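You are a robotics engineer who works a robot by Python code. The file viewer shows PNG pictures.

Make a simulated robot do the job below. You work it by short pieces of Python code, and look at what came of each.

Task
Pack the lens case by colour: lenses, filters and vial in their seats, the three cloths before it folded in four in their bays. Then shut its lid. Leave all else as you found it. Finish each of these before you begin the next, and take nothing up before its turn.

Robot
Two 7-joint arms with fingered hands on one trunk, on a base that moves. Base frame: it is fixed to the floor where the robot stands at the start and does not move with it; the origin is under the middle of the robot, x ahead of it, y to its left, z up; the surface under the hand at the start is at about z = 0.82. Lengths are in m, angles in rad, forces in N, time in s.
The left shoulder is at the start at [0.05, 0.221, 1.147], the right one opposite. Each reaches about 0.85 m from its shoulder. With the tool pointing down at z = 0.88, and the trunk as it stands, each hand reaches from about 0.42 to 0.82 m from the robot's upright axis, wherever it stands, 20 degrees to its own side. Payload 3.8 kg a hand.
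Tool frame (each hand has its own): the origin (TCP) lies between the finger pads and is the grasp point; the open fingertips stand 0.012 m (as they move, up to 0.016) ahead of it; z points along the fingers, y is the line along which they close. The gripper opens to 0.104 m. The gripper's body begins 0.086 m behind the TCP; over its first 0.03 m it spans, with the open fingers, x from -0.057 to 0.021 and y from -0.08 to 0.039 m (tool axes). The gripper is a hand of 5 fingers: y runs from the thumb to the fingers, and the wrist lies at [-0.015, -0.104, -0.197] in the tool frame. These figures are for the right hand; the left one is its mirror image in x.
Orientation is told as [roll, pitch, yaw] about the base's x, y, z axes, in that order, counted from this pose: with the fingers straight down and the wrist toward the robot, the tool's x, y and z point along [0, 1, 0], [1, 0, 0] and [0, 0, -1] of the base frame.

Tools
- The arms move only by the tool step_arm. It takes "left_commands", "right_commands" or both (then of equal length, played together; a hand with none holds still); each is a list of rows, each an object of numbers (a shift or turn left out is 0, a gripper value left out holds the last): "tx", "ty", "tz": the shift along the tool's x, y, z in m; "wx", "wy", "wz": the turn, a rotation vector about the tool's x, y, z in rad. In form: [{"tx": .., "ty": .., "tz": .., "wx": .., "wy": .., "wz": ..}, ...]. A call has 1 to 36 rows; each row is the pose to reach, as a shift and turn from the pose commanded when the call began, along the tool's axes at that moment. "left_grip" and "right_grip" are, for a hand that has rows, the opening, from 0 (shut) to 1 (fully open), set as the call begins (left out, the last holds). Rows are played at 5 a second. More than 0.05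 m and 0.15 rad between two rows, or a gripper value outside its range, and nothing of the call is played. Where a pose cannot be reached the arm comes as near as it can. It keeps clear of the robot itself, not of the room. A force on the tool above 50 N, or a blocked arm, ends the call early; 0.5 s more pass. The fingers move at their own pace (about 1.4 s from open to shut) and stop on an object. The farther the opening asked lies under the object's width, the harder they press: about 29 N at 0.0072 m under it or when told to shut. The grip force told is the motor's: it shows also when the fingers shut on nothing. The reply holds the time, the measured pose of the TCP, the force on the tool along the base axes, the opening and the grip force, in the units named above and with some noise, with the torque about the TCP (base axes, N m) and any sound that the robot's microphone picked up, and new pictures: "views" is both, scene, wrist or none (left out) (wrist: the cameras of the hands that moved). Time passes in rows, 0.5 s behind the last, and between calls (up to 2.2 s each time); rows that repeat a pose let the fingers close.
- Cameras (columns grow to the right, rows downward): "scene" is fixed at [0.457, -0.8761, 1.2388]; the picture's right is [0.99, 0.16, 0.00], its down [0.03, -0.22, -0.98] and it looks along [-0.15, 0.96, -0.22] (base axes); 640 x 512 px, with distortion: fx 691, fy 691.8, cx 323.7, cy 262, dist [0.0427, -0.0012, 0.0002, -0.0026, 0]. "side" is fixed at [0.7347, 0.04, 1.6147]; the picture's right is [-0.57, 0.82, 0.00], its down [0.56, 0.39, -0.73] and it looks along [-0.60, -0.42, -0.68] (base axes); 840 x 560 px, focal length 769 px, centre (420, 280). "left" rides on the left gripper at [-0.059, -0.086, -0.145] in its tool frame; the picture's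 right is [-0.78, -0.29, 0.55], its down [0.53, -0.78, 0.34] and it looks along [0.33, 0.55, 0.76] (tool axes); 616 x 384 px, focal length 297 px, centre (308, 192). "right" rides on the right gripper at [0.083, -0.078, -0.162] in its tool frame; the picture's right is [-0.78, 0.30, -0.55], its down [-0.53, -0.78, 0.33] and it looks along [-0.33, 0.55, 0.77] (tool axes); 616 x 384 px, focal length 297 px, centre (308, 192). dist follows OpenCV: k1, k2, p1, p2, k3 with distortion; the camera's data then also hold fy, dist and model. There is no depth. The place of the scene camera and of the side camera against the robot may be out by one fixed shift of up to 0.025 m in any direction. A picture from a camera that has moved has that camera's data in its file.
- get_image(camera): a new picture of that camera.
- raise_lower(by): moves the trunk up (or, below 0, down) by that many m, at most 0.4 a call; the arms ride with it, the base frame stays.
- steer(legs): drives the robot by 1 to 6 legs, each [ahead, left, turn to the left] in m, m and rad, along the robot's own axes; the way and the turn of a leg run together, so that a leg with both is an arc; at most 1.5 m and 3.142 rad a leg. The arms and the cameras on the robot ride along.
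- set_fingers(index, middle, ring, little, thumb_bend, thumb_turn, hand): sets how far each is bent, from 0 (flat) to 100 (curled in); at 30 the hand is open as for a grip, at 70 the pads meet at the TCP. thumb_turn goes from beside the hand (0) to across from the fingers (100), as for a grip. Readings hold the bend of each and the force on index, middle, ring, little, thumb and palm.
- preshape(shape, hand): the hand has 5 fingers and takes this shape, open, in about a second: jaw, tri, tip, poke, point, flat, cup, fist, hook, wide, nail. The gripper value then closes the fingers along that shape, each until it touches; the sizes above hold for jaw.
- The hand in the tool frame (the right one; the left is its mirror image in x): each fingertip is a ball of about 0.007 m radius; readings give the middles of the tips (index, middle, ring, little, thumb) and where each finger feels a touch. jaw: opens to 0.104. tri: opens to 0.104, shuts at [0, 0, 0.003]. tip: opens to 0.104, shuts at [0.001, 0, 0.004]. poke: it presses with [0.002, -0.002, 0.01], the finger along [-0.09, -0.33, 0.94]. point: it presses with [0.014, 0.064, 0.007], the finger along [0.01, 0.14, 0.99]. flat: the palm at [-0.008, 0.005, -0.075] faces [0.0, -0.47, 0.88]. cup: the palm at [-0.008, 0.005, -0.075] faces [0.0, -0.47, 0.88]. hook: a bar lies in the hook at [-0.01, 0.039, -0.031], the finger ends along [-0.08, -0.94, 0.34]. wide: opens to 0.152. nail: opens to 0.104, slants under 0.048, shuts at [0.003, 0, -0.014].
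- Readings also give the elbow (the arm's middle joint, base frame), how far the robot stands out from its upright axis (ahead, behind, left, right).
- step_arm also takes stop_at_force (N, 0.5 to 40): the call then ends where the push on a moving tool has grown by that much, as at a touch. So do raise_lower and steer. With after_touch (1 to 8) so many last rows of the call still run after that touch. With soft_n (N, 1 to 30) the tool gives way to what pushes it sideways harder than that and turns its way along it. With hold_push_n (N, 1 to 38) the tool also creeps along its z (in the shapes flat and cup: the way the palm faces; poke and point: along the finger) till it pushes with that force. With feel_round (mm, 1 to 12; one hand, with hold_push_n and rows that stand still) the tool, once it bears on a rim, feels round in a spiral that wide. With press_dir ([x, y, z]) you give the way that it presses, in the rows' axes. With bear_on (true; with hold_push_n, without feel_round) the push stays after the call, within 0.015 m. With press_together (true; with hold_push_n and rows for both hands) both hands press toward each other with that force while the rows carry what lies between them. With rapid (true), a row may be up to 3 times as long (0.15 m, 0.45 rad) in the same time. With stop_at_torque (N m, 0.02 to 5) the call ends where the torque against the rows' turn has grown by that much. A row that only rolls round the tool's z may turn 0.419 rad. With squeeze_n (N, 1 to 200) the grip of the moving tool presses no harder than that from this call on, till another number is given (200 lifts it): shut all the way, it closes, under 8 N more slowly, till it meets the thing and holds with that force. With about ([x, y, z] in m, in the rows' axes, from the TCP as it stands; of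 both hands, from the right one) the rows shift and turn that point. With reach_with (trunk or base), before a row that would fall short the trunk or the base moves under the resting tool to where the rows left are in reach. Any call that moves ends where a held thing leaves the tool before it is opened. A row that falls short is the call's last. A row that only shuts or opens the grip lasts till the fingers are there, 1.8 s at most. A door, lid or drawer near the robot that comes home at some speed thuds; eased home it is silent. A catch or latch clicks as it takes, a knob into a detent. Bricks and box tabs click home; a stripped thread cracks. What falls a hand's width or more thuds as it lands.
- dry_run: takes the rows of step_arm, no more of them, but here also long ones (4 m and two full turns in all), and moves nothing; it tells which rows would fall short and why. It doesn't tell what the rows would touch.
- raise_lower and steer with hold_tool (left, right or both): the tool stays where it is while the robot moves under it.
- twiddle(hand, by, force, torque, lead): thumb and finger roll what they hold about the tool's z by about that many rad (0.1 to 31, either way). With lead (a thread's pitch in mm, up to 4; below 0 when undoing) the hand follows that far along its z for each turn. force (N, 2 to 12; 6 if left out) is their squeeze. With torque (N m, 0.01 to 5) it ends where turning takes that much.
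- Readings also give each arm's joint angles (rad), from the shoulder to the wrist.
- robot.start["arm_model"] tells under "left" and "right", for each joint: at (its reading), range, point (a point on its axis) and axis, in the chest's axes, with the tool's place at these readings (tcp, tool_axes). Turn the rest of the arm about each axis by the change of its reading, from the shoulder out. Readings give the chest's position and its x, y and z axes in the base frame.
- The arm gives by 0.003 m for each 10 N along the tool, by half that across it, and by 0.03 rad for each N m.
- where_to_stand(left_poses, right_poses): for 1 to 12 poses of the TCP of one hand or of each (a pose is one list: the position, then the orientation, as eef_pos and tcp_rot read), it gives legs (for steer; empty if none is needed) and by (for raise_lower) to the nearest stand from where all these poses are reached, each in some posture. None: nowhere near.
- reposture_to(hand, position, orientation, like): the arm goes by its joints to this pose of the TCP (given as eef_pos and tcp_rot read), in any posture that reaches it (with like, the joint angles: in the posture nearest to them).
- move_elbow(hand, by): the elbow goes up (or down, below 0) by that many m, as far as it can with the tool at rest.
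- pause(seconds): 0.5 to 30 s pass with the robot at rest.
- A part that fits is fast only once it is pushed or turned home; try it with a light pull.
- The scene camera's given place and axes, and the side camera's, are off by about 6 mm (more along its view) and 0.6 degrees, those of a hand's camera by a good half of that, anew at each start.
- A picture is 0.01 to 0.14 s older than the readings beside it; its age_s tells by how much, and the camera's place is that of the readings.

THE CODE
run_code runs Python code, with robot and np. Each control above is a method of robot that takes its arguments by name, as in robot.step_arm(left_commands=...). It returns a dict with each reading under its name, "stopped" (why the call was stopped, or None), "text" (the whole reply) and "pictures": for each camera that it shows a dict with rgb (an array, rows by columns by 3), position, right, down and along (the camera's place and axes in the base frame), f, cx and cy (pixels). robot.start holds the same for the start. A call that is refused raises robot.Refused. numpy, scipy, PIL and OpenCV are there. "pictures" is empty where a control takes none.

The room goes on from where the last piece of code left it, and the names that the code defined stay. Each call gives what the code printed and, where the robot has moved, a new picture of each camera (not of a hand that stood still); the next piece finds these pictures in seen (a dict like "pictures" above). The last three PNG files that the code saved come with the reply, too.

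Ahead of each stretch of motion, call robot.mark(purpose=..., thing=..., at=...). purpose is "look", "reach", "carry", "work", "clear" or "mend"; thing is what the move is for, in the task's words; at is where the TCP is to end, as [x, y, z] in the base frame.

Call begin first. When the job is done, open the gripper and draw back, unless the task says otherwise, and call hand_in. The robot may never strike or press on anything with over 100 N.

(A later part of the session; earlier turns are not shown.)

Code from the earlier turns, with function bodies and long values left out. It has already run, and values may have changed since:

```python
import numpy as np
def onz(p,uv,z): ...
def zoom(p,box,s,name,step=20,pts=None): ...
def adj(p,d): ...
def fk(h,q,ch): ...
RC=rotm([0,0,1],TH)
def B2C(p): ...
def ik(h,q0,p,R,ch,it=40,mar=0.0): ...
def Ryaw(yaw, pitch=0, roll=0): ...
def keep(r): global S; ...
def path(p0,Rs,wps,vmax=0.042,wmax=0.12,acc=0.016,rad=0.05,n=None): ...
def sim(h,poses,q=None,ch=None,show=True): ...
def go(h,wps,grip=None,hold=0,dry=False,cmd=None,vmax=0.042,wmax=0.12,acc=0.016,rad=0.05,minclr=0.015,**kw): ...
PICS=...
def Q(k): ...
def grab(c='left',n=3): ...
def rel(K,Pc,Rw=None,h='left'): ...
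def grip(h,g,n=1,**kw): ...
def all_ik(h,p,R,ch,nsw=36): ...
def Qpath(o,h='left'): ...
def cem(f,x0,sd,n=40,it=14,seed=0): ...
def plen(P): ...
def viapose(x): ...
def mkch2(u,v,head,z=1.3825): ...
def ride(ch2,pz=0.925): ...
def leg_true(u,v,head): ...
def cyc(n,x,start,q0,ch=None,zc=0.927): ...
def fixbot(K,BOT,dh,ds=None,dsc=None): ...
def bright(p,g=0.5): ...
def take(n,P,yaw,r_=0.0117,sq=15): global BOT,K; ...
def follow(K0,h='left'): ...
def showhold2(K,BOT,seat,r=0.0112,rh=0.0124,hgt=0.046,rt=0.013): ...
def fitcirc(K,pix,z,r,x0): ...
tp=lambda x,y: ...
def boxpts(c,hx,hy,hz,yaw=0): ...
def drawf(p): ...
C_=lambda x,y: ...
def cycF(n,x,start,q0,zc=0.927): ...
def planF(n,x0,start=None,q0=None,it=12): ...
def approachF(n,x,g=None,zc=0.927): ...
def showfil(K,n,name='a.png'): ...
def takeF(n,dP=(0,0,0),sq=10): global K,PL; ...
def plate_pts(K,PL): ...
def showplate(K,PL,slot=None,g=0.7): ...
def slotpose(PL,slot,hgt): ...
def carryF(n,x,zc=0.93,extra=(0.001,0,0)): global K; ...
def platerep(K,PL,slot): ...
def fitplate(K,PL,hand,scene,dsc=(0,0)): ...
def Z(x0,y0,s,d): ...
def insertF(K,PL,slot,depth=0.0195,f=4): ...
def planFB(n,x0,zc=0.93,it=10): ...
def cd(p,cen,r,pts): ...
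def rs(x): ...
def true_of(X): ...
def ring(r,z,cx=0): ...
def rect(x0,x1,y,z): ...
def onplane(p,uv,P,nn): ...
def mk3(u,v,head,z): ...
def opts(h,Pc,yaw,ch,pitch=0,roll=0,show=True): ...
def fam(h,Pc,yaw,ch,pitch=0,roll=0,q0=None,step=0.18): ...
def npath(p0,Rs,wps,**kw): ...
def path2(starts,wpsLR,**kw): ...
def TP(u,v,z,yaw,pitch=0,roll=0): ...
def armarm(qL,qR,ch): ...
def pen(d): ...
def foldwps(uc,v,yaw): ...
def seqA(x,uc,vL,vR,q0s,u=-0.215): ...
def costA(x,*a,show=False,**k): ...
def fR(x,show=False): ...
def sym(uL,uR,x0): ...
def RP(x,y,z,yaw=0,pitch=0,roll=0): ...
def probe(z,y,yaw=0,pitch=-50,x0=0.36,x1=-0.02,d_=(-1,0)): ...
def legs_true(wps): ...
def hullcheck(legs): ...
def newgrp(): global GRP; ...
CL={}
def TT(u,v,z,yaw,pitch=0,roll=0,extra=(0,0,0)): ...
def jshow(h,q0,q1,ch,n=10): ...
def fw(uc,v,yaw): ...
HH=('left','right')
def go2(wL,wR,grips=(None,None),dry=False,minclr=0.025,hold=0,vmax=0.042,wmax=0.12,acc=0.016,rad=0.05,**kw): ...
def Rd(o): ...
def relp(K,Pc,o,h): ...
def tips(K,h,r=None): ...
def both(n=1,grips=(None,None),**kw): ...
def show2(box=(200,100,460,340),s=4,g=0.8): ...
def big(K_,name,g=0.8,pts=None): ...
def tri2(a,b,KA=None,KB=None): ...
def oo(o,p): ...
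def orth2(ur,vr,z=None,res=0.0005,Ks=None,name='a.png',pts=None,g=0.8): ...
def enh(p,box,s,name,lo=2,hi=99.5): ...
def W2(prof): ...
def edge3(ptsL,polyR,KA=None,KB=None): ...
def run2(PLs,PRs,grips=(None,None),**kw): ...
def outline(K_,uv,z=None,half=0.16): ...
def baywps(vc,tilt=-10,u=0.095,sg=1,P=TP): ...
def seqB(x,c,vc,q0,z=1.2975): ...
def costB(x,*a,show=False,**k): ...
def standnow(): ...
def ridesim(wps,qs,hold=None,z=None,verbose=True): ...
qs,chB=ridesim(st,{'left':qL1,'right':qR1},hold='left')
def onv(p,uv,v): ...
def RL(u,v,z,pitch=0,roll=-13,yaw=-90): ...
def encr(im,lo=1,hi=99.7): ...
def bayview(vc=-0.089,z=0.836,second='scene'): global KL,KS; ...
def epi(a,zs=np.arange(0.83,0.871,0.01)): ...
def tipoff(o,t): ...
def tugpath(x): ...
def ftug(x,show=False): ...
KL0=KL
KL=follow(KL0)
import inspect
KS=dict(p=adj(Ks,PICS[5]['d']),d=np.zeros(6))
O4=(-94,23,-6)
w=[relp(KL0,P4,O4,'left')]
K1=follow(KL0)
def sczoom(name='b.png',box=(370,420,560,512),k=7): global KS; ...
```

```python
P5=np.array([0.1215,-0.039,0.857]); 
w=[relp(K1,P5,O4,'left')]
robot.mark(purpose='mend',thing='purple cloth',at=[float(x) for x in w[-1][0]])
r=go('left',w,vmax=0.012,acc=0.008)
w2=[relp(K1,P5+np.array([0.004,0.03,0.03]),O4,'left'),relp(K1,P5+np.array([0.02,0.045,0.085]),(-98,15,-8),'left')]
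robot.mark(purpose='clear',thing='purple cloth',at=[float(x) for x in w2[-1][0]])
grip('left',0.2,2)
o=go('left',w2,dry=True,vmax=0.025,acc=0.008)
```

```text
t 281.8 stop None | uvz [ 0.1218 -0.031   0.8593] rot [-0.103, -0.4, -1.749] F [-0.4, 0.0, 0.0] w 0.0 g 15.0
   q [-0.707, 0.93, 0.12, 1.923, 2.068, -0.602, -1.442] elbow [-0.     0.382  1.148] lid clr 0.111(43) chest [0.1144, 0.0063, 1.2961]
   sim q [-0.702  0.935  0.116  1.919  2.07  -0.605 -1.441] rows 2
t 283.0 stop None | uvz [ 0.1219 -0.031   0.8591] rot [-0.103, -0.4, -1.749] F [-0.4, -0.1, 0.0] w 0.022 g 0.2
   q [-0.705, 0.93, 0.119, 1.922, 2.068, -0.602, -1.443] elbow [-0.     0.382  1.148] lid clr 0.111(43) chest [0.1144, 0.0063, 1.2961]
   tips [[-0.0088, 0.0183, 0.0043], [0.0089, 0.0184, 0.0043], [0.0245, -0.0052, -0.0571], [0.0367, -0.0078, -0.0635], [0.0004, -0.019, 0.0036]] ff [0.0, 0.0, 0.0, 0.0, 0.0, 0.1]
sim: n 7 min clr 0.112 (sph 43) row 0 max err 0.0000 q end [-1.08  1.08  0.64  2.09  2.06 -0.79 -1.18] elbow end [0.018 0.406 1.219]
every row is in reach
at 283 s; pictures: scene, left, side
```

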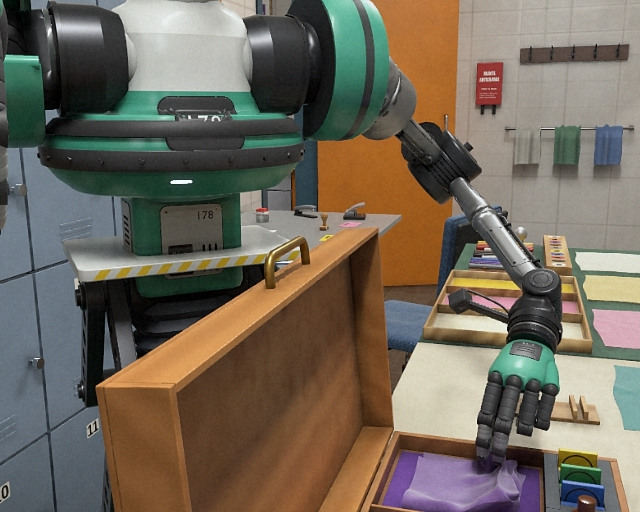

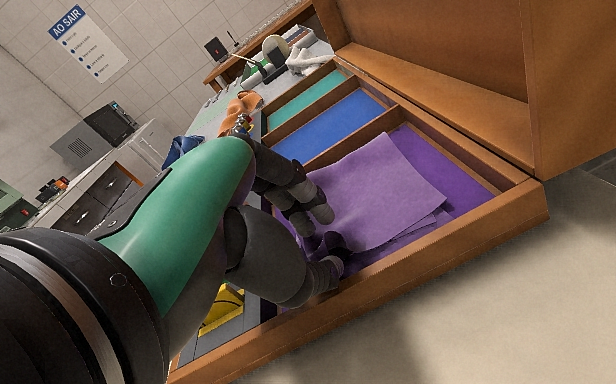

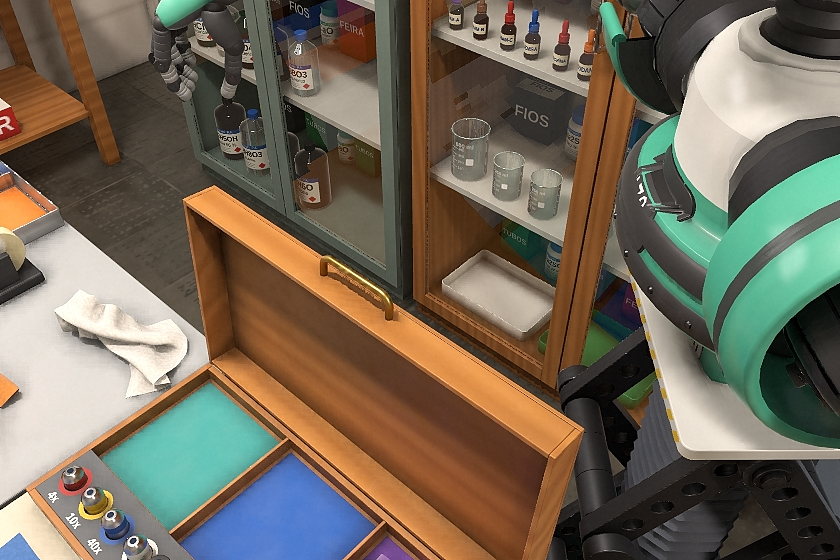

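```python
r=go('left',w2,vmax=0.025,acc=0.008)
bayview()
```

```text
t 284.9 stop None | uvz [0.1406 0.013  0.9446] rot [-0.143, -0.258, -1.819] F [-0.4, 0.0, -0.4] w 0.0217 g 0.0
   q [-0.92, 0.956, 0.571, 2.089, 1.916, -0.906, -1.105] elbow [-0.004  0.403  1.184] lid clr 0.136(43) chest [0.1144, 0.0063, 1.2963]
   sim q [-1.083  1.081  0.641  2.087  2.063 -0.785 -1.184] rows 7
pnp n 24 med res 0.08 px d [ 1.4 -5.1  2.8  0.   9.9 -3.7] sd [1.  0.7 0.7 2.8 2.9 2.4]
true tcp [0.1414 0.0052 0.9432] true-told [ 0.8 -7.8 -1.4] tool z in case [-0.1755 -0.2313 -0.9569]
at 285 s; pictures: scene, left, side, a.png, b.png, c.png
```

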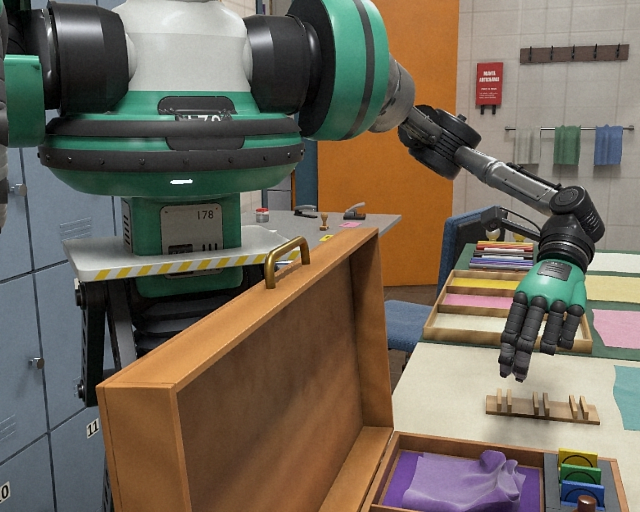

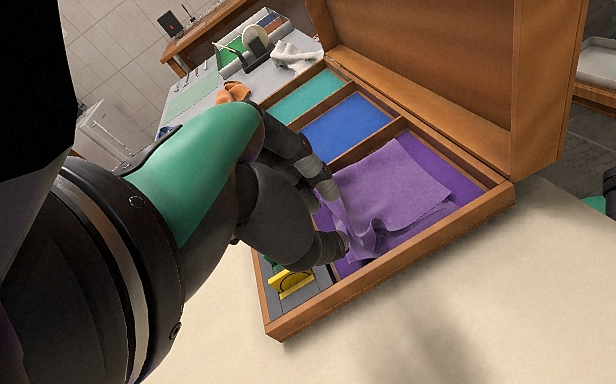

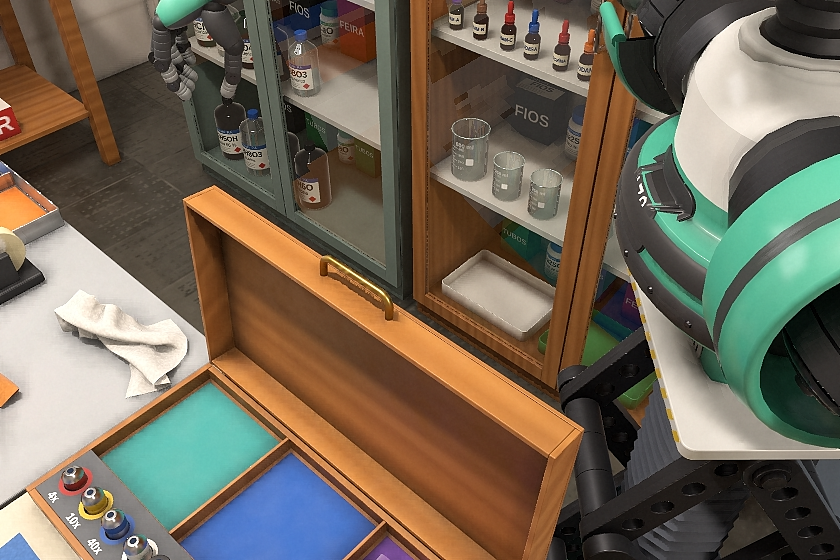

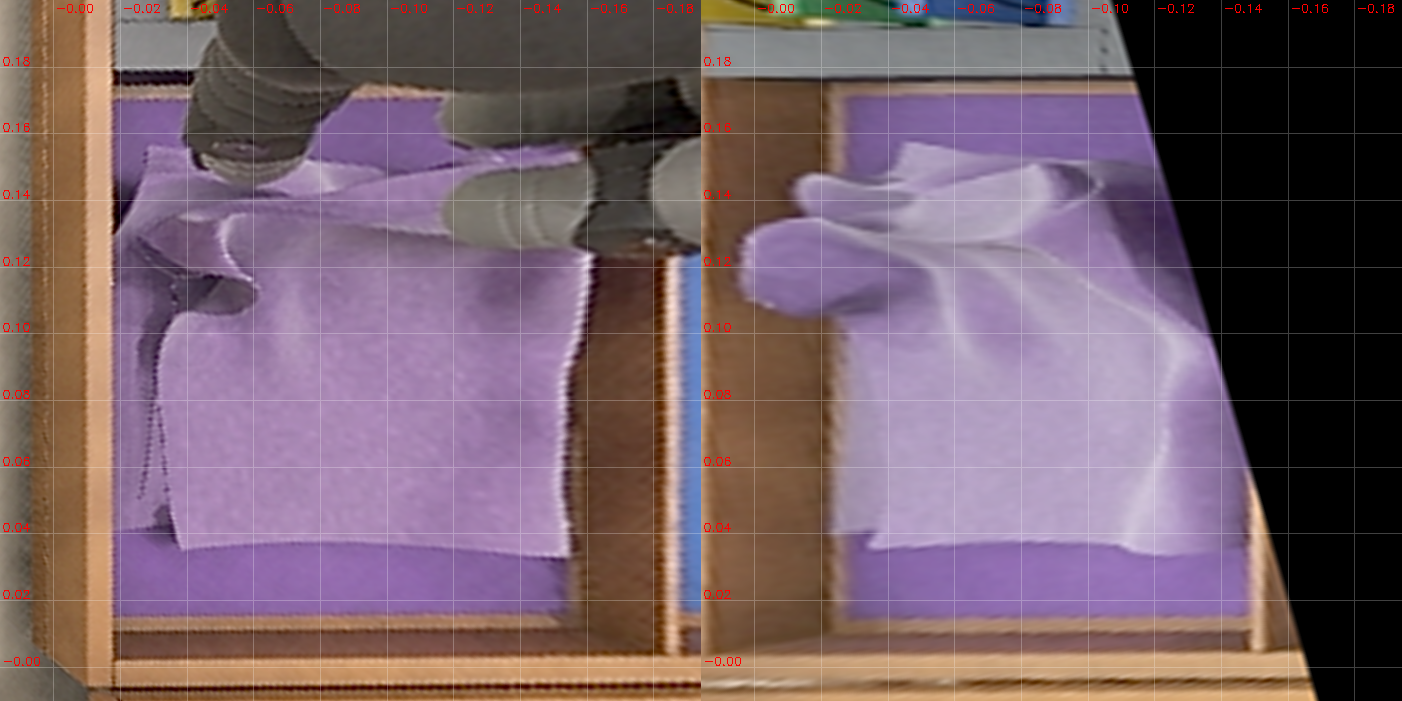

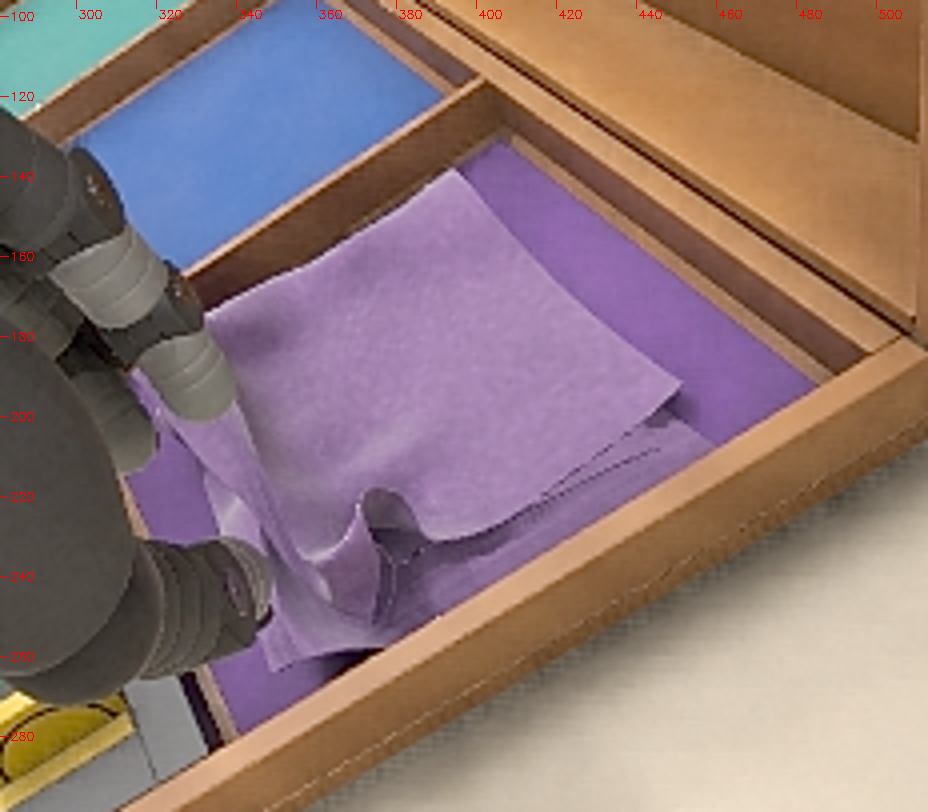

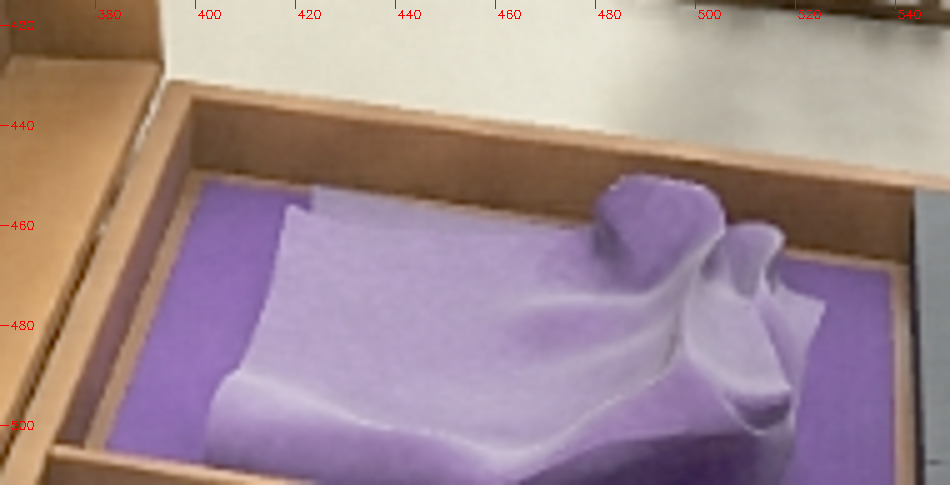

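```python
zoom(bright(Q(KL),0.55),(320,170,410,270),10,'a.png',10)
zoom(bright(Q(KS),0.6),(455,440,535,512),13,'b.png',10)
for a,b in [((376,218.5),(490,450)),((372,219),(498,451)),((384,222),(481,456))]:
    print(tri2(a,b,KL,KS))
```

```text
(array([ 0.1136, -0.0404,  0.8586]), 7.3)
(array([ 0.1197, -0.0418,  0.8593]), 12.7)
(array([ 0.1064, -0.0394,  0.8492]), 2.3)
at 285 s; pictures: a.png, b.png
```

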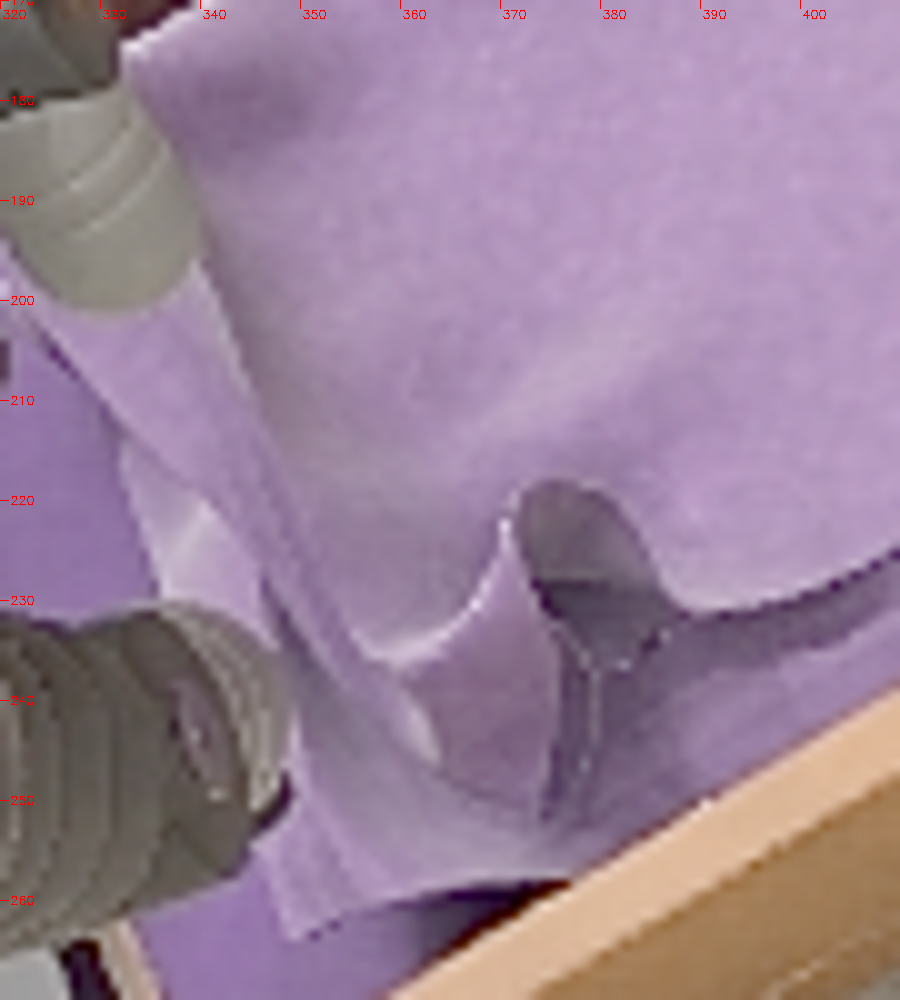

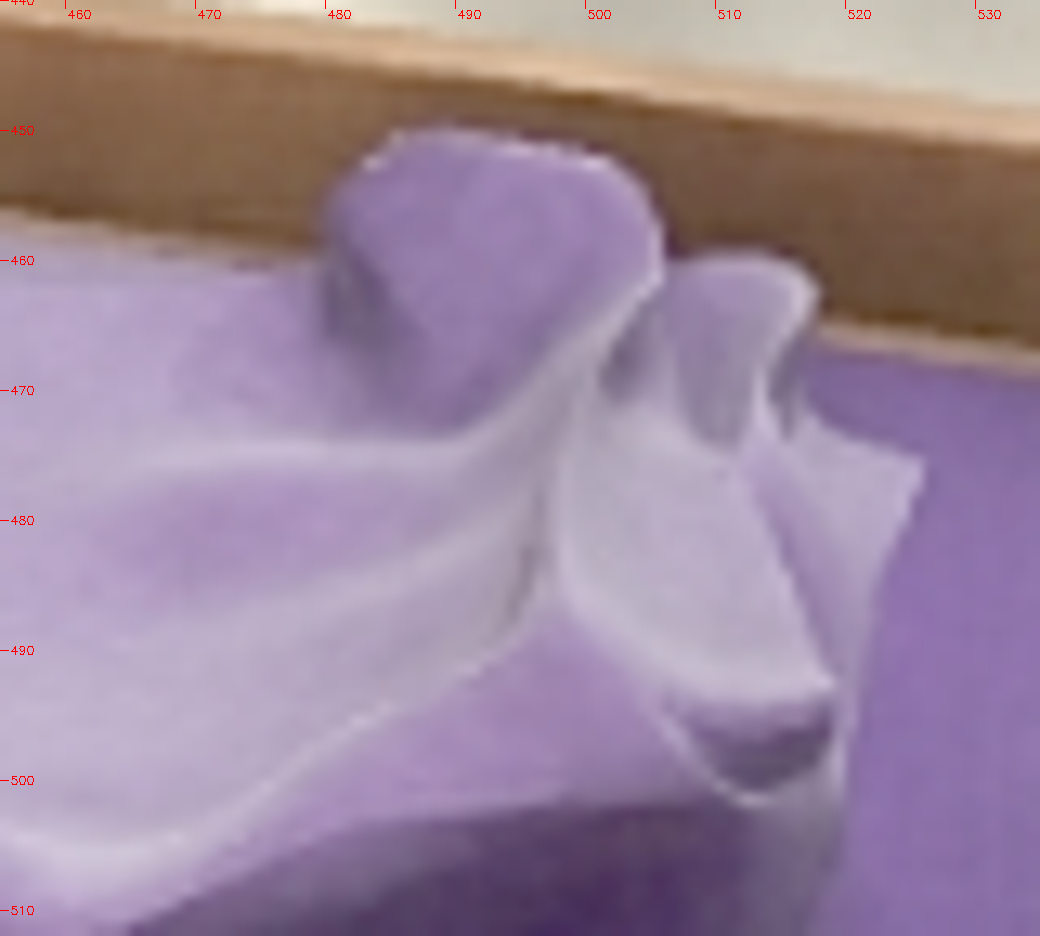

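```python
Ksd=dict(p=adj(grab('side',1),PICS[6]['d']),d=np.zeros(6))
for px in [(415,308),(560,400),(270,232),(200,175)]: print('cabinet foot',B2C(onz(Q(Ksd),px,0.0)).round(2))
for px,z in [((400,312),0.47),((420,335),0.47),((388,340),0.47),((450,222),0.9),((440,300),0.5)]: print('chair',B2C(onz(Q(KS),px,z)).round(2))
for px in [(425,340),(590,352),(447,272),(580,280),(560,240)]: print('tray',B2C(onz(Q(KS),px,0.83)).round(2))
print(standnow(), {k:np.round(np.array(v).mean(0),3) if hasattr(v,'__len__') else v for k,v in CL.items()})
for st in [(-0.224,0.235,0),(-0.24,0.235,0),(-0.224,0.20,0),(-0.224,0.18,4)]:
    lg=legs_true([(-0.262,0.12,-8),st]); print(st); hullcheck(lg)
qs={h:np.array(S[h+'_joint angles']) for h in HH}
q2,chA=ridesim([(-0.262,0.12,-8),(-0.224,0.2,0)],qs)
for h in HH:
    p,R,_=fk(h,q2[h],chA); print(h,B2C(p).round(3),np.round(RC.T@R,2).T.tolist())
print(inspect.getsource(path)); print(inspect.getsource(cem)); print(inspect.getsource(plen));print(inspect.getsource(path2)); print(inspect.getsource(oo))
```

```text
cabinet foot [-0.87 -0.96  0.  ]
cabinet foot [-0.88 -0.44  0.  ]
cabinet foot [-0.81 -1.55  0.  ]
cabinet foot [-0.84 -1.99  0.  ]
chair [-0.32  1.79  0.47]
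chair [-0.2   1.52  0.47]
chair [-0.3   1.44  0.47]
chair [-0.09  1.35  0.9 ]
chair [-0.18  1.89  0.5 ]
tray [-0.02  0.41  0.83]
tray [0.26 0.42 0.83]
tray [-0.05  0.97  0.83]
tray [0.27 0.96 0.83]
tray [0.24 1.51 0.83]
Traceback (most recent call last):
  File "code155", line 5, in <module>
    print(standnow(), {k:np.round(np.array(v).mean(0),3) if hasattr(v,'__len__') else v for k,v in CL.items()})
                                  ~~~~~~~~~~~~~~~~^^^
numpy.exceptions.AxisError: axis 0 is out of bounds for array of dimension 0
at 285 s; pictures: none, as the robot has not moved
```

```python
print(standnow(), type(CL), CL.keys() if isinstance(CL,dict) else len(CL))
for st in [(-0.224,0.235,0),(-0.24,0.235,0),(-0.224,0.20,0),(-0.224,0.18,4)]:
    lg=legs_true([(-0.262,0.12,-8),st]); print(st); hullcheck(lg)
qs={h:np.array(S[h+'_joint angles']) for h in HH}
q2,chA=ridesim([(-0.262,0.12,-8),(-0.224,0.2,0)],qs)
for h in HH:
    p,R,_=fk(h,q2[h],chA); print(h,B2C(p).round(3),np.round(RC.T@R,2).T.tolist())
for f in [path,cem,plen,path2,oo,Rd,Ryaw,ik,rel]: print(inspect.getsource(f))
```

```text
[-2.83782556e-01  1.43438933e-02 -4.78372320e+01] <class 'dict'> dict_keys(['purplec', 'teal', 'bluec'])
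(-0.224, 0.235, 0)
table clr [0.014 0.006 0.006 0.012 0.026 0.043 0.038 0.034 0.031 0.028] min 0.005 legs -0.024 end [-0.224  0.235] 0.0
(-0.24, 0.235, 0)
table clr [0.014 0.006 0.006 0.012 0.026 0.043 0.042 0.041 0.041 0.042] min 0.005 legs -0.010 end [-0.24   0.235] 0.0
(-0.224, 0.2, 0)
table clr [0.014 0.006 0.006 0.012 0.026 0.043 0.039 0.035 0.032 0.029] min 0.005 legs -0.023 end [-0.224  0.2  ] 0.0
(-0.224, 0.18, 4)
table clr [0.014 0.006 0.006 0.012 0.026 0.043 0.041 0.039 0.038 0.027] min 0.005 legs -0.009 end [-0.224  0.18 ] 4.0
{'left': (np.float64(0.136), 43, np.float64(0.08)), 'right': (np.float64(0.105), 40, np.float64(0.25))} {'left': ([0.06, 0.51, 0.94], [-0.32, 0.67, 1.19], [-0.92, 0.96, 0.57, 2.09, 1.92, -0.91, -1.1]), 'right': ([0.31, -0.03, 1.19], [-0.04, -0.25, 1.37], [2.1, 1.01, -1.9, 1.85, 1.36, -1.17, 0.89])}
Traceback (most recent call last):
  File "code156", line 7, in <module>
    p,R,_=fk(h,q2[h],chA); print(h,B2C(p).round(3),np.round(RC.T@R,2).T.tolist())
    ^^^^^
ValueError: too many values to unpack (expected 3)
at 285 s; pictures: none, as the robot has not moved
```

```python
print(CL['teal'] if not isinstance(CL['teal'],dict) else {k:np.round(v,3) for k,v in CL['teal'].items()})
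for st in [(-0.258,0.235,0),(-0.258,0.235,3)]:
    lg=legs_true([(-0.275,0.12,-10),st]); print(st); hullcheck(lg)
lg=legs_true([(-0.258,0.235,0)]); hullcheck(lg)
```

```text
{'far': array([[0.528, 0.157],
       [0.527, 0.171],
       [0.526, 0.185],
       [0.527, 0.199],
       [0.528, 0.213],
       [0.529, 0.227],
       [0.53 , 0.241],
       [0.531, 0.255],
       [0.532, 0.269],
       [0.532, 0.283],
       [0.533, 0.297],
       [0.533, 0.311],
       [0.533, 0.325],
       [0.536, 0.339],
       [0.538, 0.353]]), 'near': array([[0.281, 0.169],
       [0.281, 0.183],
       [0.282, 0.197],
       [0.281, 0.211],
       [0.28 , 0.225],
       [0.279, 0.239],
       [0.279, 0.253],
       [0.284, 0.267],
       [0.28 , 0.281],
       [0.282, 0.296],
       [0.284, 0.31 ],
       [0.287, 0.324]]), 'left': array([[0.315, 0.352],
       [0.328, 0.355],
       [0.342, 0.356],
       [0.354, 0.358],
       [0.368, 0.36 ],
       [0.381, 0.363],
       [0.393, 0.367],
       [0.406, 0.371],
       [0.418, 0.376],
       [0.43 , 0.38 ],
       [0.457, 0.386],
       [0.471, 0.385],
       [0.485, 0.383],
       [0.499, 0.381],
       [0.513, 0.381],
       [0.527, 0.379]]), 'right': array([[0.31 , 0.148],
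       [0.324, 0.148],
       [0.338, 0.148],
       [0.352, 0.147],
       [0.366, 0.146],
       [0.379, 0.144],
       [0.394, 0.142],
       [0.407, 0.141],
       [0.422, 0.139],
       [0.436, 0.138],
       [0.45 , 0.138],
       [0.464, 0.138],
       [0.478, 0.137],
       [0.492, 0.136],
       [0.505, 0.135]])}
(-0.258, 0.235, 0)
table clr [0.014 0.009 0.011 0.019 0.034 0.052 0.052 0.053 0.055 0.058] min 0.009 legs 0.005 end [-0.258  0.235] -0.0
(-0.258, 0.235, 3)
table clr [0.014 0.009 0.011 0.019 0.034 0.052 0.053 0.055 0.059 0.06 ] min 0.009 legs 0.009 end [-0.258  0.235] 3.0
table clr [ 0.013 -0.003 -0.006  0.005  0.03 ] min -0.006 legs -0.022 end [-0.258  0.235] 0.0
at 285 s; pictures: none, as the robot has not moved
```

```python
stA=(-0.262,0.235,0)
for mid in [(-0.29,0.12,-15),(-0.285,0.10,-15),(-0.295,0.13,-20)]:
    lg=legs_true([mid,stA]); hullcheck(lg)
qs={h:np.array(S[h+'_joint angles']) for h in HH}
q2,chA=ridesim([(-0.29,0.12,-15),stA],qs)
st0={h:fk(h,q2[h],chA)[:2] for h in HH}
for h in HH: print(h,B2C(st0[h][0]).round(3),np.round(RC.T@st0[h][1],2).T.tolist())
OL=(-15,1,-5); OR=(15,1,5)
def foldsim(ch,q2,st0,vl,vr,uc,prof,vias=([],[]),show=True):
    res=[]
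    for h,v_,O_,via in zip(HH,(vl,vr),(OL,OR),vias):
        w1=[TP(*x) for x in via]+[TP(uc-0.02,v_,0.93,*O_),TP(uc,v_,0.834,*O_)]
        P1=path(*st0[h],w1); P2=path(*P1[-1],[TP(uc-0.03,v_,0.90,*O_)]+[TP(u,v_,z,*oo(O_,p)) for u,z,p in prof],vmax=0.02)
        o1=sim(h,P1,q2[h],ch,show=False); o2=sim(h,P2,o1[-1][3],ch,show=False); res.append((o1,o2))
        if show:
            for o in (o1,o2): print(h,len(o),{k:round(float(v),2) for k,v in Qpath(o,h).items()},np.round(o[-1][3],2),np.round(o[-1][4],2))
    if show: print('armarm',armarm(res[0][0][-1][3],res[1][0][-1][3],ch),armarm(res[0][1][-1][3],res[1][1][-1][3],ch))
    return res
profT=[(u-0.025,z,p) for u,z,p in [(0.303,0.953,0),(0.318,0.938,0),(0.347,0.925,2),(0.388,0.908,5),(0.428,0.873,8),(0.458,0.839,9)]]
res=foldsim(chA,q2,st0,0.345,0.166,0.405,profT)
```

```text
table clr [0.015 0.013 0.016 0.025 0.039 0.055 0.054 0.054 0.057 0.06 ] min 0.013 legs 0.007 end [-0.262  0.235] -0.0
table clr [0.015 0.013 0.016 0.023 0.036 0.05  0.05  0.051 0.054 0.059] min 0.013 legs 0.006 end [-0.262  0.235] -0.0
table clr [0.015 0.014 0.017 0.025 0.037 0.051 0.049 0.05  0.053 0.058] min 0.014 legs 0.004 end [-0.262  0.235] 0.0
{'left': (np.float64(0.133), 43, np.float64(0.08)), 'right': (np.float64(0.105), 40, np.float64(0.33))} {'left': ([0.03, 0.54, 0.94], [-0.35, 0.7, 1.19], [-0.92, 0.96, 0.57, 2.09, 1.92, -0.91, -1.1]), 'right': ([0.27, 0.01, 1.19], [-0.08, -0.22, 1.37], [2.1, 1.01, -1.9, 1.85, 1.36, -1.17, 0.89])}
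left [0.025 0.543 0.939] [[0.78, 0.61, -0.15], [0.63, -0.74, 0.24], [0.04, -0.28, -0.96]]
right [0.272 0.01  1.185] [[0.0, 1.0, -0.0], [1.0, -0.0, -0.02], [-0.02, -0.0, -1.0]]
left 14 {'clr': 8.69, 'q6': 1.15, 'lim': 1.02, 'elb': 1.3, 'dq': 0.58, 'err': 1.5} [ 0.95  0.11 -0.75  0.54  0.76 -0.66 -0.03] [0.   0.47 1.13]
left 19 {'clr': 7.46, 'q6': 1.0, 'lim': 1.81, 'elb': 0.67, 'dq': 1.3, 'err': 1.49} [ 1.    0.05 -0.73  0.35  0.92 -0.45 -0.25] [0.01 0.45 1.15]
right 13 {'clr': 0.39, 'q6': 0.96, 'lim': 1.9, 'elb': 0.95, 'dq': 1.43, 'err': 1.49} [ 1.21  0.07 -1.81  0.43  1.61 -0.43  0.18] [0.03 0.02 1.17]
right 19 {'clr': 0.47, 'q6': 0.56, 'lim': 1.45, 'elb': 0.14, 'dq': 0.6, 'err': 0.38} [ 1.16 -0.04 -1.72  0.19  1.86 -0.3  -0.19] [0.02 0.05 1.16]
armarm 0.012898804971046281 0.025690475922360633
at 285 s; pictures: none, as the robot has not moved
```

```python
for z in (1.27,1.25):
  for va in (0.235,0.275):
    ch=mk3(-0.262,va,0,z); print('--- z',z,'v',va, B2C(ch[0]).round(3))
    s0={h:fk(h,q2[h],ch)[:2] for h in HH}
    res=foldsim(ch,q2,s0,0.345,0.166,0.405,profT)
```

```text
--- z 1.27 v 0.235 [-0.275  0.235  1.27 ]
left 14 {'clr': 8.69, 'q6': 1.07, 'lim': 1.01, 'elb': 2.06, 'dq': 0.54, 'err': 1.49} [ 0.92  0.2  -0.76  0.77  0.71 -0.76  0.09] [-0.    0.49  1.1 ]
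left 19 {'clr': 7.46, 'q6': 1.29, 'lim': 2.31, 'elb': 1.77, 'dq': 1.83, 'err': 1.49} [ 0.94  0.18 -0.76  0.68  0.75 -0.58  0.02] [0.   0.49 1.1 ]
right 12 {'clr': 0.55, 'q6': 0.99, 'lim': 2.4, 'elb': 1.86, 'dq': 1.76, 'err': 1.49} [ 1.33  0.2  -1.9   0.71  1.45 -0.45  0.47] [ 0.04 -0.02  1.17]
right 19 {'clr': 0.5, 'q6': 0.6, 'lim': 2.12, 'elb': 1.55, 'dq': 1.44, 'err': 1.49} [ 1.33  0.16 -1.99  0.62  1.48 -0.27  0.49] [ 0.04 -0.    1.17]
armarm 0.012895440462810725 0.02529956052947389
--- z 1.27 v 0.275 [-0.275  0.275  1.27 ]
left 15 {'clr': 8.76, 'q6': 1.05, 'lim': 1.01, 'elb': 1.86, 'dq': 0.6, 'err': 1.49} [ 0.94  0.11 -0.77  0.71  0.63 -0.75  0.15] [0.   0.51 1.1 ]
left 19 {'clr': 7.46, 'q6': 1.25, 'lim': 1.96, 'elb': 1.56, 'dq': 1.73, 'err': 1.49} [ 0.96  0.09 -0.77  0.62  0.66 -0.56  0.1 ] [0.01 0.5  1.1 ]
right 11 {'clr': 0.55, 'q6': 0.95, 'lim': 2.41, 'elb': 2.05, 'dq': 1.74, 'err': 1.49} [ 1.34  0.3  -1.9   0.77  1.5  -0.43  0.39] [ 0.04 -0.    1.18]
right 19 {'clr': 0.52, 'q6': 0.55, 'lim': 2.09, 'elb': 1.76, 'dq': 1.33, 'err': 1.49} [ 1.34  0.25 -1.98  0.68  1.56 -0.25  0.37] [0.04 0.01 1.17]
armarm 0.01289614055585461 0.025298564399671413
--- z 1.25 v 0.235 [-0.271  0.235  1.25 ]
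left 14 {'clr': 8.91, 'q6': 0.0, 'lim': 0.0, 'elb': 4.47, 'dq': 0.65, 'err': -62.44} [-1.15  2.57  0.49  1.55  2.86  0.09 -0.51] [0.02 0.6  1.31]
left 19 {'clr': 8.66, 'q6': 0.08, 'lim': 0.0, 'elb': 4.61, 'dq': 3.89, 'err': -64.39} [-1.15  2.57  0.52  1.55  2.86  0.18 -0.54] [0.02 0.6  1.31]
right 11 {'clr': 0.62, 'q6': 1.05, 'lim': 2.48, 'elb': 2.29, 'dq': 1.93, 'err': 1.49} [ 1.41  0.26 -1.93  0.84  1.38 -0.47  0.58] [ 0.05 -0.03  1.17]
right 19 {'clr': 0.61, 'q6': 0.67, 'lim': 2.21, 'elb': 2.07, 'dq': 2.05, 'err': 1.49} [ 1.41  0.23 -2.    0.77  1.3  -0.3   0.7 ] [ 0.05 -0.03  1.17]
armarm 0.12963069842922992 0.13209161024346636
--- z 1.25 v 0.275 [-0.271  0.275  1.25 ]
left 15 {'clr': 8.76, 'q6': 1.01, 'lim': 1.0, 'elb': 2.3, 'dq': 0.63, 'err': 1.5} [ 0.94  0.16 -0.78  0.84  0.62 -0.83  0.21] [0.01 0.52 1.08]
left 19 {'clr': 7.46, 'q6': 1.44, 'lim': 2.19, 'elb': 2.07, 'dq': 2.06, 'err': 1.49} [ 0.95  0.15 -0.78  0.77  0.61 -0.65  0.18] [0.01 0.52 1.08]
right 11 {'clr': 0.57, 'q6': 1.0, 'lim': 2.46, 'elb': 2.45, 'dq': 2.1, 'err': 1.49} [ 1.42  0.35 -1.93  0.89  1.43 -0.45  0.5 ] [ 0.04 -0.02  1.17]
right 19 {'clr': 0.59, 'q6': 0.61, 'lim': 2.19, 'elb': 2.23, 'dq': 2.14, 'err': 1.49} [ 1.42  0.32 -2.01  0.82  1.39 -0.27  0.58] [ 0.04 -0.01  1.17]
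armarm 0.0128986493578022 0.02530245015826608
at 285 s; pictures: none, as the robot has not moved
```

```python
def Vpath(vc,uc=0.095,roll=-10,yaw=-90):
    return [TP(uc,vc+dv,z,yaw,0,roll) for dv,z in [(0.11,1.09),(0.09,1.03),(0.02,1.0),(-0.05,0.955),(-0.09,0.915),(-0.055,0.905),(-0.01,0.885),(0.012,0.846)]]
import time; t0=time.time()
for vc in (-0.414,-0.252):
  for hd,ua in ((0,-0.262),(-25,-0.275),(-45,-0.285)):
    for dv in (0.0,0.1,0.2):
        ch=mk3(ua,vc+dv,hd,1.27); W=Vpath(vc); P=path(*W[0],W[1:],vmax=0.03,rad=0.02)
        so=all_ik('left',*W[-1],ch); best=None
        for q in so:
            o=sim('left',P[::-1],q,ch,show=False); d=Qpath(o); sc=min(d.values())
            if best is None or sc>best[0]: best=(sc,q,o[-1][3],d,o[0][4])
        if best: print(vc,hd,dv,'score %.2f'%best[0],min(best[3],key=best[3].get),'clr %.3f'%(best[3]['clr']*0.045),np.round(best[1],2),np.round(best[2],2),np.round(best[4],2))
print(time.time()-t0)
```

```text
-0.414 0 0.0 score 0.60 clr clr 0.027 [ 1.63  0.51 -2.26  1.69  2.34 -0.45 -1.01] [ 2.23  0.95 -2.25  2.03  2.44 -0.92 -0.89] [ 0.03 -0.07  1.25]
-0.414 0 0.1 score 0.60 clr clr 0.027 [ 1.56  0.24 -2.18  1.53 -0.9   0.43  2.37] [ 2.08  0.69 -2.06  1.96 -0.76  0.79  2.48] [ 0.05 -0.05  1.23]
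-0.414 0 0.2 score 0.55 lim clr 0.026 [ 1.34  0.02 -1.91  1.25  1.9  -0.61 -0.53] [ 1.78  0.45 -1.72  1.8   2.05 -0.88 -0.33] [ 0.04 -0.02  1.17]
-0.414 -25 0.0 score 0.60 clr clr 0.027 [ 1.56  1.16 -2.23  2.    1.86 -0.39 -0.66] [ 2.11  1.8  -2.    2.33  2.02 -1.23 -0.59] [ 0.08 -0.05  1.24]
-0.414 -25 0.1 score 0.60 clr clr 0.027 [ 1.46  0.87 -2.08  1.87  1.63 -0.39 -0.26] [ 1.92  1.43 -1.86  2.29  1.97 -0.97 -0.34] [ 0.11 -0.02  1.22]
-0.414 -25 0.2 score 0.60 clr clr 0.027 [ 1.37  0.58 -1.92  1.64  1.55 -0.47 -0.1 ] [ 1.77  1.06 -1.72  2.14  1.84 -0.88 -0.08] [ 0.13 -0.01  1.19]
-0.414 -45 0.0 score 0.13 lim clr 0.027 [-0.13  1.74 -0.74  2.17 -0.98  0.17  2.16] [ 0.92  2.53 -1.23  2.46 -0.49  0.87  1.91] [ 0.12 -0.09  1.29]
-0.414 -45 0.1 score 0.60 clr clr 0.027 [ 1.58  1.34 -2.29  2.09  1.34 -0.28 -0.02] [ 1.99  2.09 -1.84  2.5   1.88 -1.19 -0.34] [ 0.15 -0.04  1.24]
-0.414 -45 0.2 score 0.60 clr clr 0.027 [ 1.41  1.04 -2.02  1.91  1.23 -0.35  0.25] [ 1.86  1.64 -1.78  2.39  1.77 -0.95 -0.03] [ 0.17 -0.02  1.22]
-0.252 0 0.0 score 0.60 clr clr 0.027 [ 1.63  0.51 -2.26  1.69  2.34 -0.45 -1.01] [ 2.23  0.95 -2.25  2.03  2.44 -0.92 -0.89] [0.03 0.09 1.25]
-0.252 0 0.1 score 0.60 clr clr 0.027 [ 1.56  0.24 -2.18  1.53 -0.9   0.43  2.37] [ 2.08  0.69 -2.06  1.96 -0.76  0.79  2.48] [0.05 0.11 1.23]
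-0.252 0 0.2 score 0.60 clr clr 0.027 [ 1.1   0.06 -1.59  1.25  1.53 -0.83 -0.49] [ 1.42  0.43 -1.34  1.8   1.72 -1.16 -0.22] [0.02 0.16 1.12]
-0.252 -25 0.0 score 0.60 clr clr 0.027 [ 1.56  1.16 -2.23  2.    1.86 -0.39 -0.66] [ 2.11  1.8  -2.    2.33  2.02 -1.23 -0.59] [0.08 0.11 1.24]
-0.252 -25 0.1 score 0.60 clr clr 0.027 [ 1.46  0.87 -2.08  1.87  1.63 -0.39 -0.26] [ 1.92  1.43 -1.86  2.29  1.97 -0.97 -0.34] [0.11 0.14 1.22]
-0.252 -25 0.2 score 0.60 clr clr 0.027 [ 1.37  0.58 -1.92  1.64  1.55 -0.47 -0.1 ] [ 1.77  1.06 -1.72  2.14  1.84 -0.88 -0.08] [0.13 0.16 1.19]
-0.252 -45 0.0 score 0.60 clr clr 0.027 [-0.83  0.95  0.32  2.17  1.42 -0.84 -0.68] [-0.93  0.65  1.31  2.46  1.91 -1.6  -0.61] [-0.01  0.13  1.14]
-0.252 -45 0.1 score 0.60 clr clr 0.027 [ 1.58  1.34 -2.29  2.09  1.34 -0.28 -0.02] [ 1.99  2.09 -1.84  2.5   1.88 -1.19 -0.34] [0.15 0.12 1.24]
-0.252 -45 0.2 score 0.60 clr clr 0.027 [ 1.41  1.04 -2.02  1.91  1.23 -0.35  0.25] [ 1.86  1.64 -1.78  2.39  1.77 -0.95 -0.03] [0.17 0.14 1.22]
23.911752939224243
at 285 s; pictures: none, as the robot has not moved
```

```python
prof0=[(0.303,0.953,0),(0.318,0.938,0),(0.347,0.925,2),(0.388,0.908,5),(0.428,0.873,8),(0.458,0.839,9)]
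def foldfam(h,ch,v_,uc,prof,O_,top=2):
    P=path(*TP(uc-0.03,v_,0.97,*O_),[TP(uc,v_,0.834,*O_)]); P=[TP(uc-0.03,v_,0.97,*O_)]+P+path(*P[-1],[TP(uc-0.03,v_,0.90,*O_)]+[TP(u,v_,z,*oo(O_,p)) for u,z,p in prof],vmax=0.025)
    out=[]
    for q in all_ik(h,*P[0],ch):
        if q[5]>0 or q[2]>0: continue
        o=sim(h,P,q,ch,show=False); d=Qpath(o,h); d['clr']*=0.045/0.03; d['q6']*=0.45/0.33; out.append((min(d.values()),min(d,key=d.get),d['clr']*0.03,q,o[-1][3]))
    out.sort(key=lambda a:-a[0])
    for x in out[:top]: print('  ',h,'%.2f'%x[0],x[1],'clr %.3f'%x[2],np.round(x[3],2),np.round(x[4],2))
    return out
for z in (1.275,1.26):
    print('teal',z); ch=mk3(-0.262,0.235,0,z); foldfam('left',ch,0.345,0.405,profT,OL,4); foldfam('right',ch,0.166,0.405,profT,OR)
    pb=[(u-0.012,z_,p) for u,z_,p in prof0]
    print('blue',z); ch=mk3(-0.262,-0.36,0,z); foldfam('left',ch,-0.25,0.411,pb,OL); foldfam('right',ch,-0.452,0.411,pb,OR)
```

```text
teal 1.275
   left 1.47 dq clr 0.337 [ 1.03  0.49 -0.95  1.3   0.82 -1.05  0.41] [ 1.01  0.21 -1.    0.64  0.91 -0.51  0.08]
   left 1.47 dq clr 0.337 [ 0.96  0.43 -0.81  1.3   0.74 -1.11  0.35] [ 0.97  0.18 -0.86  0.64  0.83 -0.54  0.03]
   left 1.47 dq clr 0.337 [ 0.89  0.37 -0.68  1.3   0.65 -1.16  0.28] [ 0.93  0.15 -0.72  0.64  0.74 -0.57 -0.03]
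   left 1.47 dq clr 0.337 [ 0.84  0.29 -0.56  1.3   0.56 -1.2   0.21] [ 0.91  0.11 -0.59  0.64  0.66 -0.59 -0.09]
   right 0.66 q6 clr 0.026 [ 1.72  0.43 -2.06  1.27  1.36 -0.59  0.83] [ 1.33  0.12 -2.08  0.57  1.65 -0.24  0.41]
   right 0.64 clr clr 0.019 [ 1.64  0.46 -1.92  1.27  1.27 -0.66  0.8 ] [ 1.3   0.14 -1.96  0.57  1.52 -0.27  0.41]
blue 1.275
   left 0.36 clr clr 0.011 [ 1.81  0.46 -2.22  1.27  1.54 -0.48  0.73] [ 1.26  0.13 -1.9   0.41  1.95 -0.29 -0.1 ]
   left 0.30 clr clr 0.009 [ 1.73  0.5  -2.09  1.27  1.44 -0.55  0.71] [ 1.25  0.13 -1.85  0.41  1.89 -0.3  -0.09]
   right 0.68 elb clr 0.030 [ 1.32  0.53 -1.42  1.25  1.05 -0.87  0.59] [ 1.16  0.08 -1.37  0.35  1.39 -0.39 -0.06]
   right 0.68 elb clr 0.043 [ 1.67  0.49 -1.99  1.25  1.36 -0.61  0.74] [ 1.24  0.08 -1.79  0.35  1.81 -0.32 -0.07]
teal 1.26
   left 1.49 err clr 0.337 [ 1.16  0.56 -1.12  1.34  0.92 -1.01  0.5 ] [ 1.07  0.29 -1.18  0.75  0.96 -0.51  0.24]
   left 1.49 err clr 0.337 [ 1.08  0.51 -0.98  1.34  0.85 -1.07  0.44] [ 1.02  0.27 -1.03  0.75  0.88 -0.55  0.18]
   left 1.49 err clr 0.337 [ 1.    0.46 -0.85  1.34  0.77 -1.13  0.38] [ 0.97  0.24 -0.9   0.75  0.8  -0.59  0.12]
   left 1.49 err clr 0.337 [ 0.76  0.07 -0.23  1.34  0.31 -1.34  0.01] [ 0.83  0.01 -0.23  0.75  0.4  -0.72 -0.2 ]
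   right 0.84 q6 clr 0.027 [ 1.69  0.48 -1.94  1.3   1.3  -0.67  0.81] [ 1.38  0.19 -2.03  0.7   1.39 -0.28  0.62]
   right 0.69 q6 clr 0.037 [ 1.78  0.44 -2.08  1.3   1.38 -0.6   0.84] [ 1.43  0.16 -2.17  0.7   1.51 -0.23  0.64]
blue 1.26
   left 0.70 q6 clr 0.021 [ 1.79  0.51 -2.11  1.3   1.46 -0.56  0.72] [ 1.36  0.21 -2.    0.6   1.78 -0.27  0.18]
   left 0.54 clr clr 0.016 [ 1.71  0.55 -1.97  1.3   1.38 -0.63  0.7 ] [ 1.33  0.22 -1.91  0.6   1.68 -0.29  0.2 ]
   right 1.39 elb clr 0.048 [ 1.2   0.51 -1.16  1.29  0.93 -1.    0.52] [ 1.12  0.18 -1.19  0.57  1.05 -0.48  0.14]
   right 1.38 clr clr 0.042 [ 1.12  0.47 -1.02  1.29  0.85 -1.06  0.47] [ 1.08  0.16 -1.06  0.57  0.96 -0.51  0.1 ]
at 285 s; pictures: none, as the robot has not moved
```

```python
for z in (1.245,):
    for va in (0.235,0.27):
        print('teal',z,va); ch=mk3(-0.262,va,0,z); foldfam('right',ch,0.166,0.405,profT,OR)
    for va in (-0.39,-0.36,-0.32,-0.28):
        print('blue',z,va); ch=mk3(-0.262,va,0,z); foldfam('left',ch,-0.25,0.411,pb,OL,1); foldfam('right',ch,-0.452,0.411,pb,OR,1)
for z in (1.26,1.245):
  for vc in (-0.414,):
    for hd,ua in ((-30,-0.278),(-45,-0.285)):
      for dv in (0.2,0.3):
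        ch=mk3(ua,vc+dv,hd,z); W=Vpath(vc,roll=-13); P=path(*W[0],W[1:],vmax=0.03,rad=0.02)
        best=None
        for q in all_ik('left',*W[-1],ch):
            if q[2]>0 or q[5]>0: continue
            o=sim('left',P[::-1],q,ch,show=False); d=Qpath(o); d['clr']*=1.5; sc=min(d.values())
            if best is None or sc>best[0]: best=(sc,q,o[-1][3],d,o[0][4])
        if best: print(z,vc,hd,dv,'score %.2f'%best[0],min(best[3],key=best[3].get),'clr %.3f'%(best[3]['clr']*0.03),np.round(best[1],2),np.round(best[2],2),np.round(best[4],2))
```

```text
teal 1.245 0.235
   right 0.89 q6 clr 0.032 [ 1.75  0.49 -1.97  1.34  1.33 -0.68  0.82] [ 1.45  0.23 -2.06  0.8   1.3  -0.29  0.75]
   right 0.71 q6 clr 0.042 [ 1.84  0.45 -2.1   1.34  1.41 -0.61  0.85] [ 1.5   0.2  -2.22  0.8   1.4  -0.24  0.8 ]
teal 1.245 0.27
   right 0.76 q6 clr 0.033 [ 1.78  0.56 -2.01  1.37  1.38 -0.64  0.75] [ 1.47  0.3  -2.1   0.84  1.4  -0.25  0.66]
   right 0.72 clr clr 0.022 [ 1.69  0.59 -1.87  1.37  1.3  -0.71  0.73] [ 1.41  0.33 -1.95  0.84  1.31 -0.31  0.62]
blue 1.245 -0.39
   left 0.73 clr clr 0.022 [ 1.81  0.61 -2.06  1.35  1.48 -0.6   0.64] [ 1.42  0.33 -1.99  0.74  1.71 -0.27  0.23]
   right 1.49 err clr 0.073 [ 1.22  0.45 -1.14  1.29  0.88 -1.06  0.56] [ 1.13  0.16 -1.19  0.64  0.91 -0.53  0.29]
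blue 1.245 -0.36
   left 0.79 clr clr 0.024 [ 1.77  0.56 -2.    1.34  1.4  -0.64  0.71] [ 1.41  0.27 -1.99  0.72  1.59 -0.28  0.37]
   right 1.49 err clr 0.067 [ 1.25  0.53 -1.19  1.32  0.95 -1.02  0.54] [ 1.14  0.24 -1.24  0.7   1.   -0.52  0.26]
blue 1.245 -0.32
   left 0.80 q6 clr 0.031 [ 1.83  0.44 -2.1   1.3   1.44 -0.6   0.81] [ 1.44  0.16 -2.11  0.66  1.61 -0.27  0.49]
   right 1.49 err clr 0.052 [ 1.26  0.62 -1.21  1.35  1.03 -0.98  0.48] [ 1.14  0.33 -1.25  0.73  1.11 -0.5   0.16]
blue 1.245 -0.28
   left 0.80 q6 clr 0.029 [ 1.88  0.3  -2.2   1.25  1.51 -0.56  0.89] [ 1.43  0.03 -2.17  0.55  1.68 -0.28  0.51]
   right 1.27 clr clr 0.038 [ 1.37  0.73 -1.38  1.35  1.18 -0.88  0.44] [ 1.19  0.41 -1.39  0.73  1.34 -0.45  0.06]
1.26 -0.414 -30 0.2 score 1.23 clr clr 0.037 [ 0.93  0.73 -1.35  1.71  1.35 -0.77 -0.16] [ 1.19  1.15 -1.05  2.18  1.73 -1.13 -0.02] [0.1  0.02 1.11]
1.26 -0.414 -30 0.3 score 1.23 clr clr 0.037 [ 1.32  0.39 -1.79  1.37  1.66 -0.56 -0.14] [ 1.72  0.84 -1.64  1.95  1.81 -0.89  0.07] [0.13 0.   1.16]
1.26 -0.414 -45 0.2 score 1.23 clr clr 0.037 [ 0.98  1.1  -1.48  1.91  1.34 -0.55  0.02] [ 1.29  1.64 -1.2   2.37  1.88 -0.94 -0.07] [0.16 0.01 1.16]
1.26 -0.414 -45 0.3 score 1.23 clr clr 0.037 [ 0.96  0.77 -1.33  1.63  1.29 -0.7   0.03] [ 1.21  1.21 -1.08  2.16  1.62 -1.06  0.18] [0.15 0.02 1.12]
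1.245 -0.414 -30 0.2 score 1.23 clr clr 0.037 [ 1.03  0.76 -1.43  1.75  1.38 -0.75 -0.11] [ 1.32  1.17 -1.13  2.19  1.78 -1.12 -0.01] [0.12 0.02 1.11]
1.245 -0.414 -30 0.3 score 1.23 clr clr 0.037 [ 1.02  0.41 -1.31  1.43  1.31 -0.85 -0.13] [ 1.27  0.76 -1.07  1.96  1.56 -1.22  0.12] [0.1  0.02 1.08]
1.245 -0.414 -45 0.2 score 1.23 clr clr 0.037 [ 1.05  1.13 -1.51  1.95  1.35 -0.56  0.05] [ 1.37  1.65 -1.21  2.37  1.91 -0.98 -0.05] [0.16 0.01 1.16]
1.245 -0.414 -45 0.3 score 1.23 clr clr 0.037 [ 1.04  0.8  -1.39  1.68  1.31 -0.69  0.08] [ 1.32  1.22 -1.13  2.17  1.66 -1.07  0.19] [0.16 0.02 1.12]
at 285 s; pictures: none, as the robot has not moved
```

```python
KS=dict(p=adj(grab('scene',3),PICS[5]['d']),d=np.zeros(6)); Ksd=dict(p=adj(grab('side',3),PICS[6]['d']),d=np.zeros(6))
zoom(bright(Q(KS),0.8),(30,90,340,330),4,'a.png',20)
zoom(bright(Q(Ksd),0.8),(540,130,840,560),3,'b.png',20)
print(S['stands out'],S['chest position'],S['trunk travel left (down, up)'])
```

```text
[0.59, 0.39, 0.54, 0.53] [0.1144, 0.0063, 1.2963] [-0.367, 0.089]
at 285 s; pictures: a.png, b.png
```

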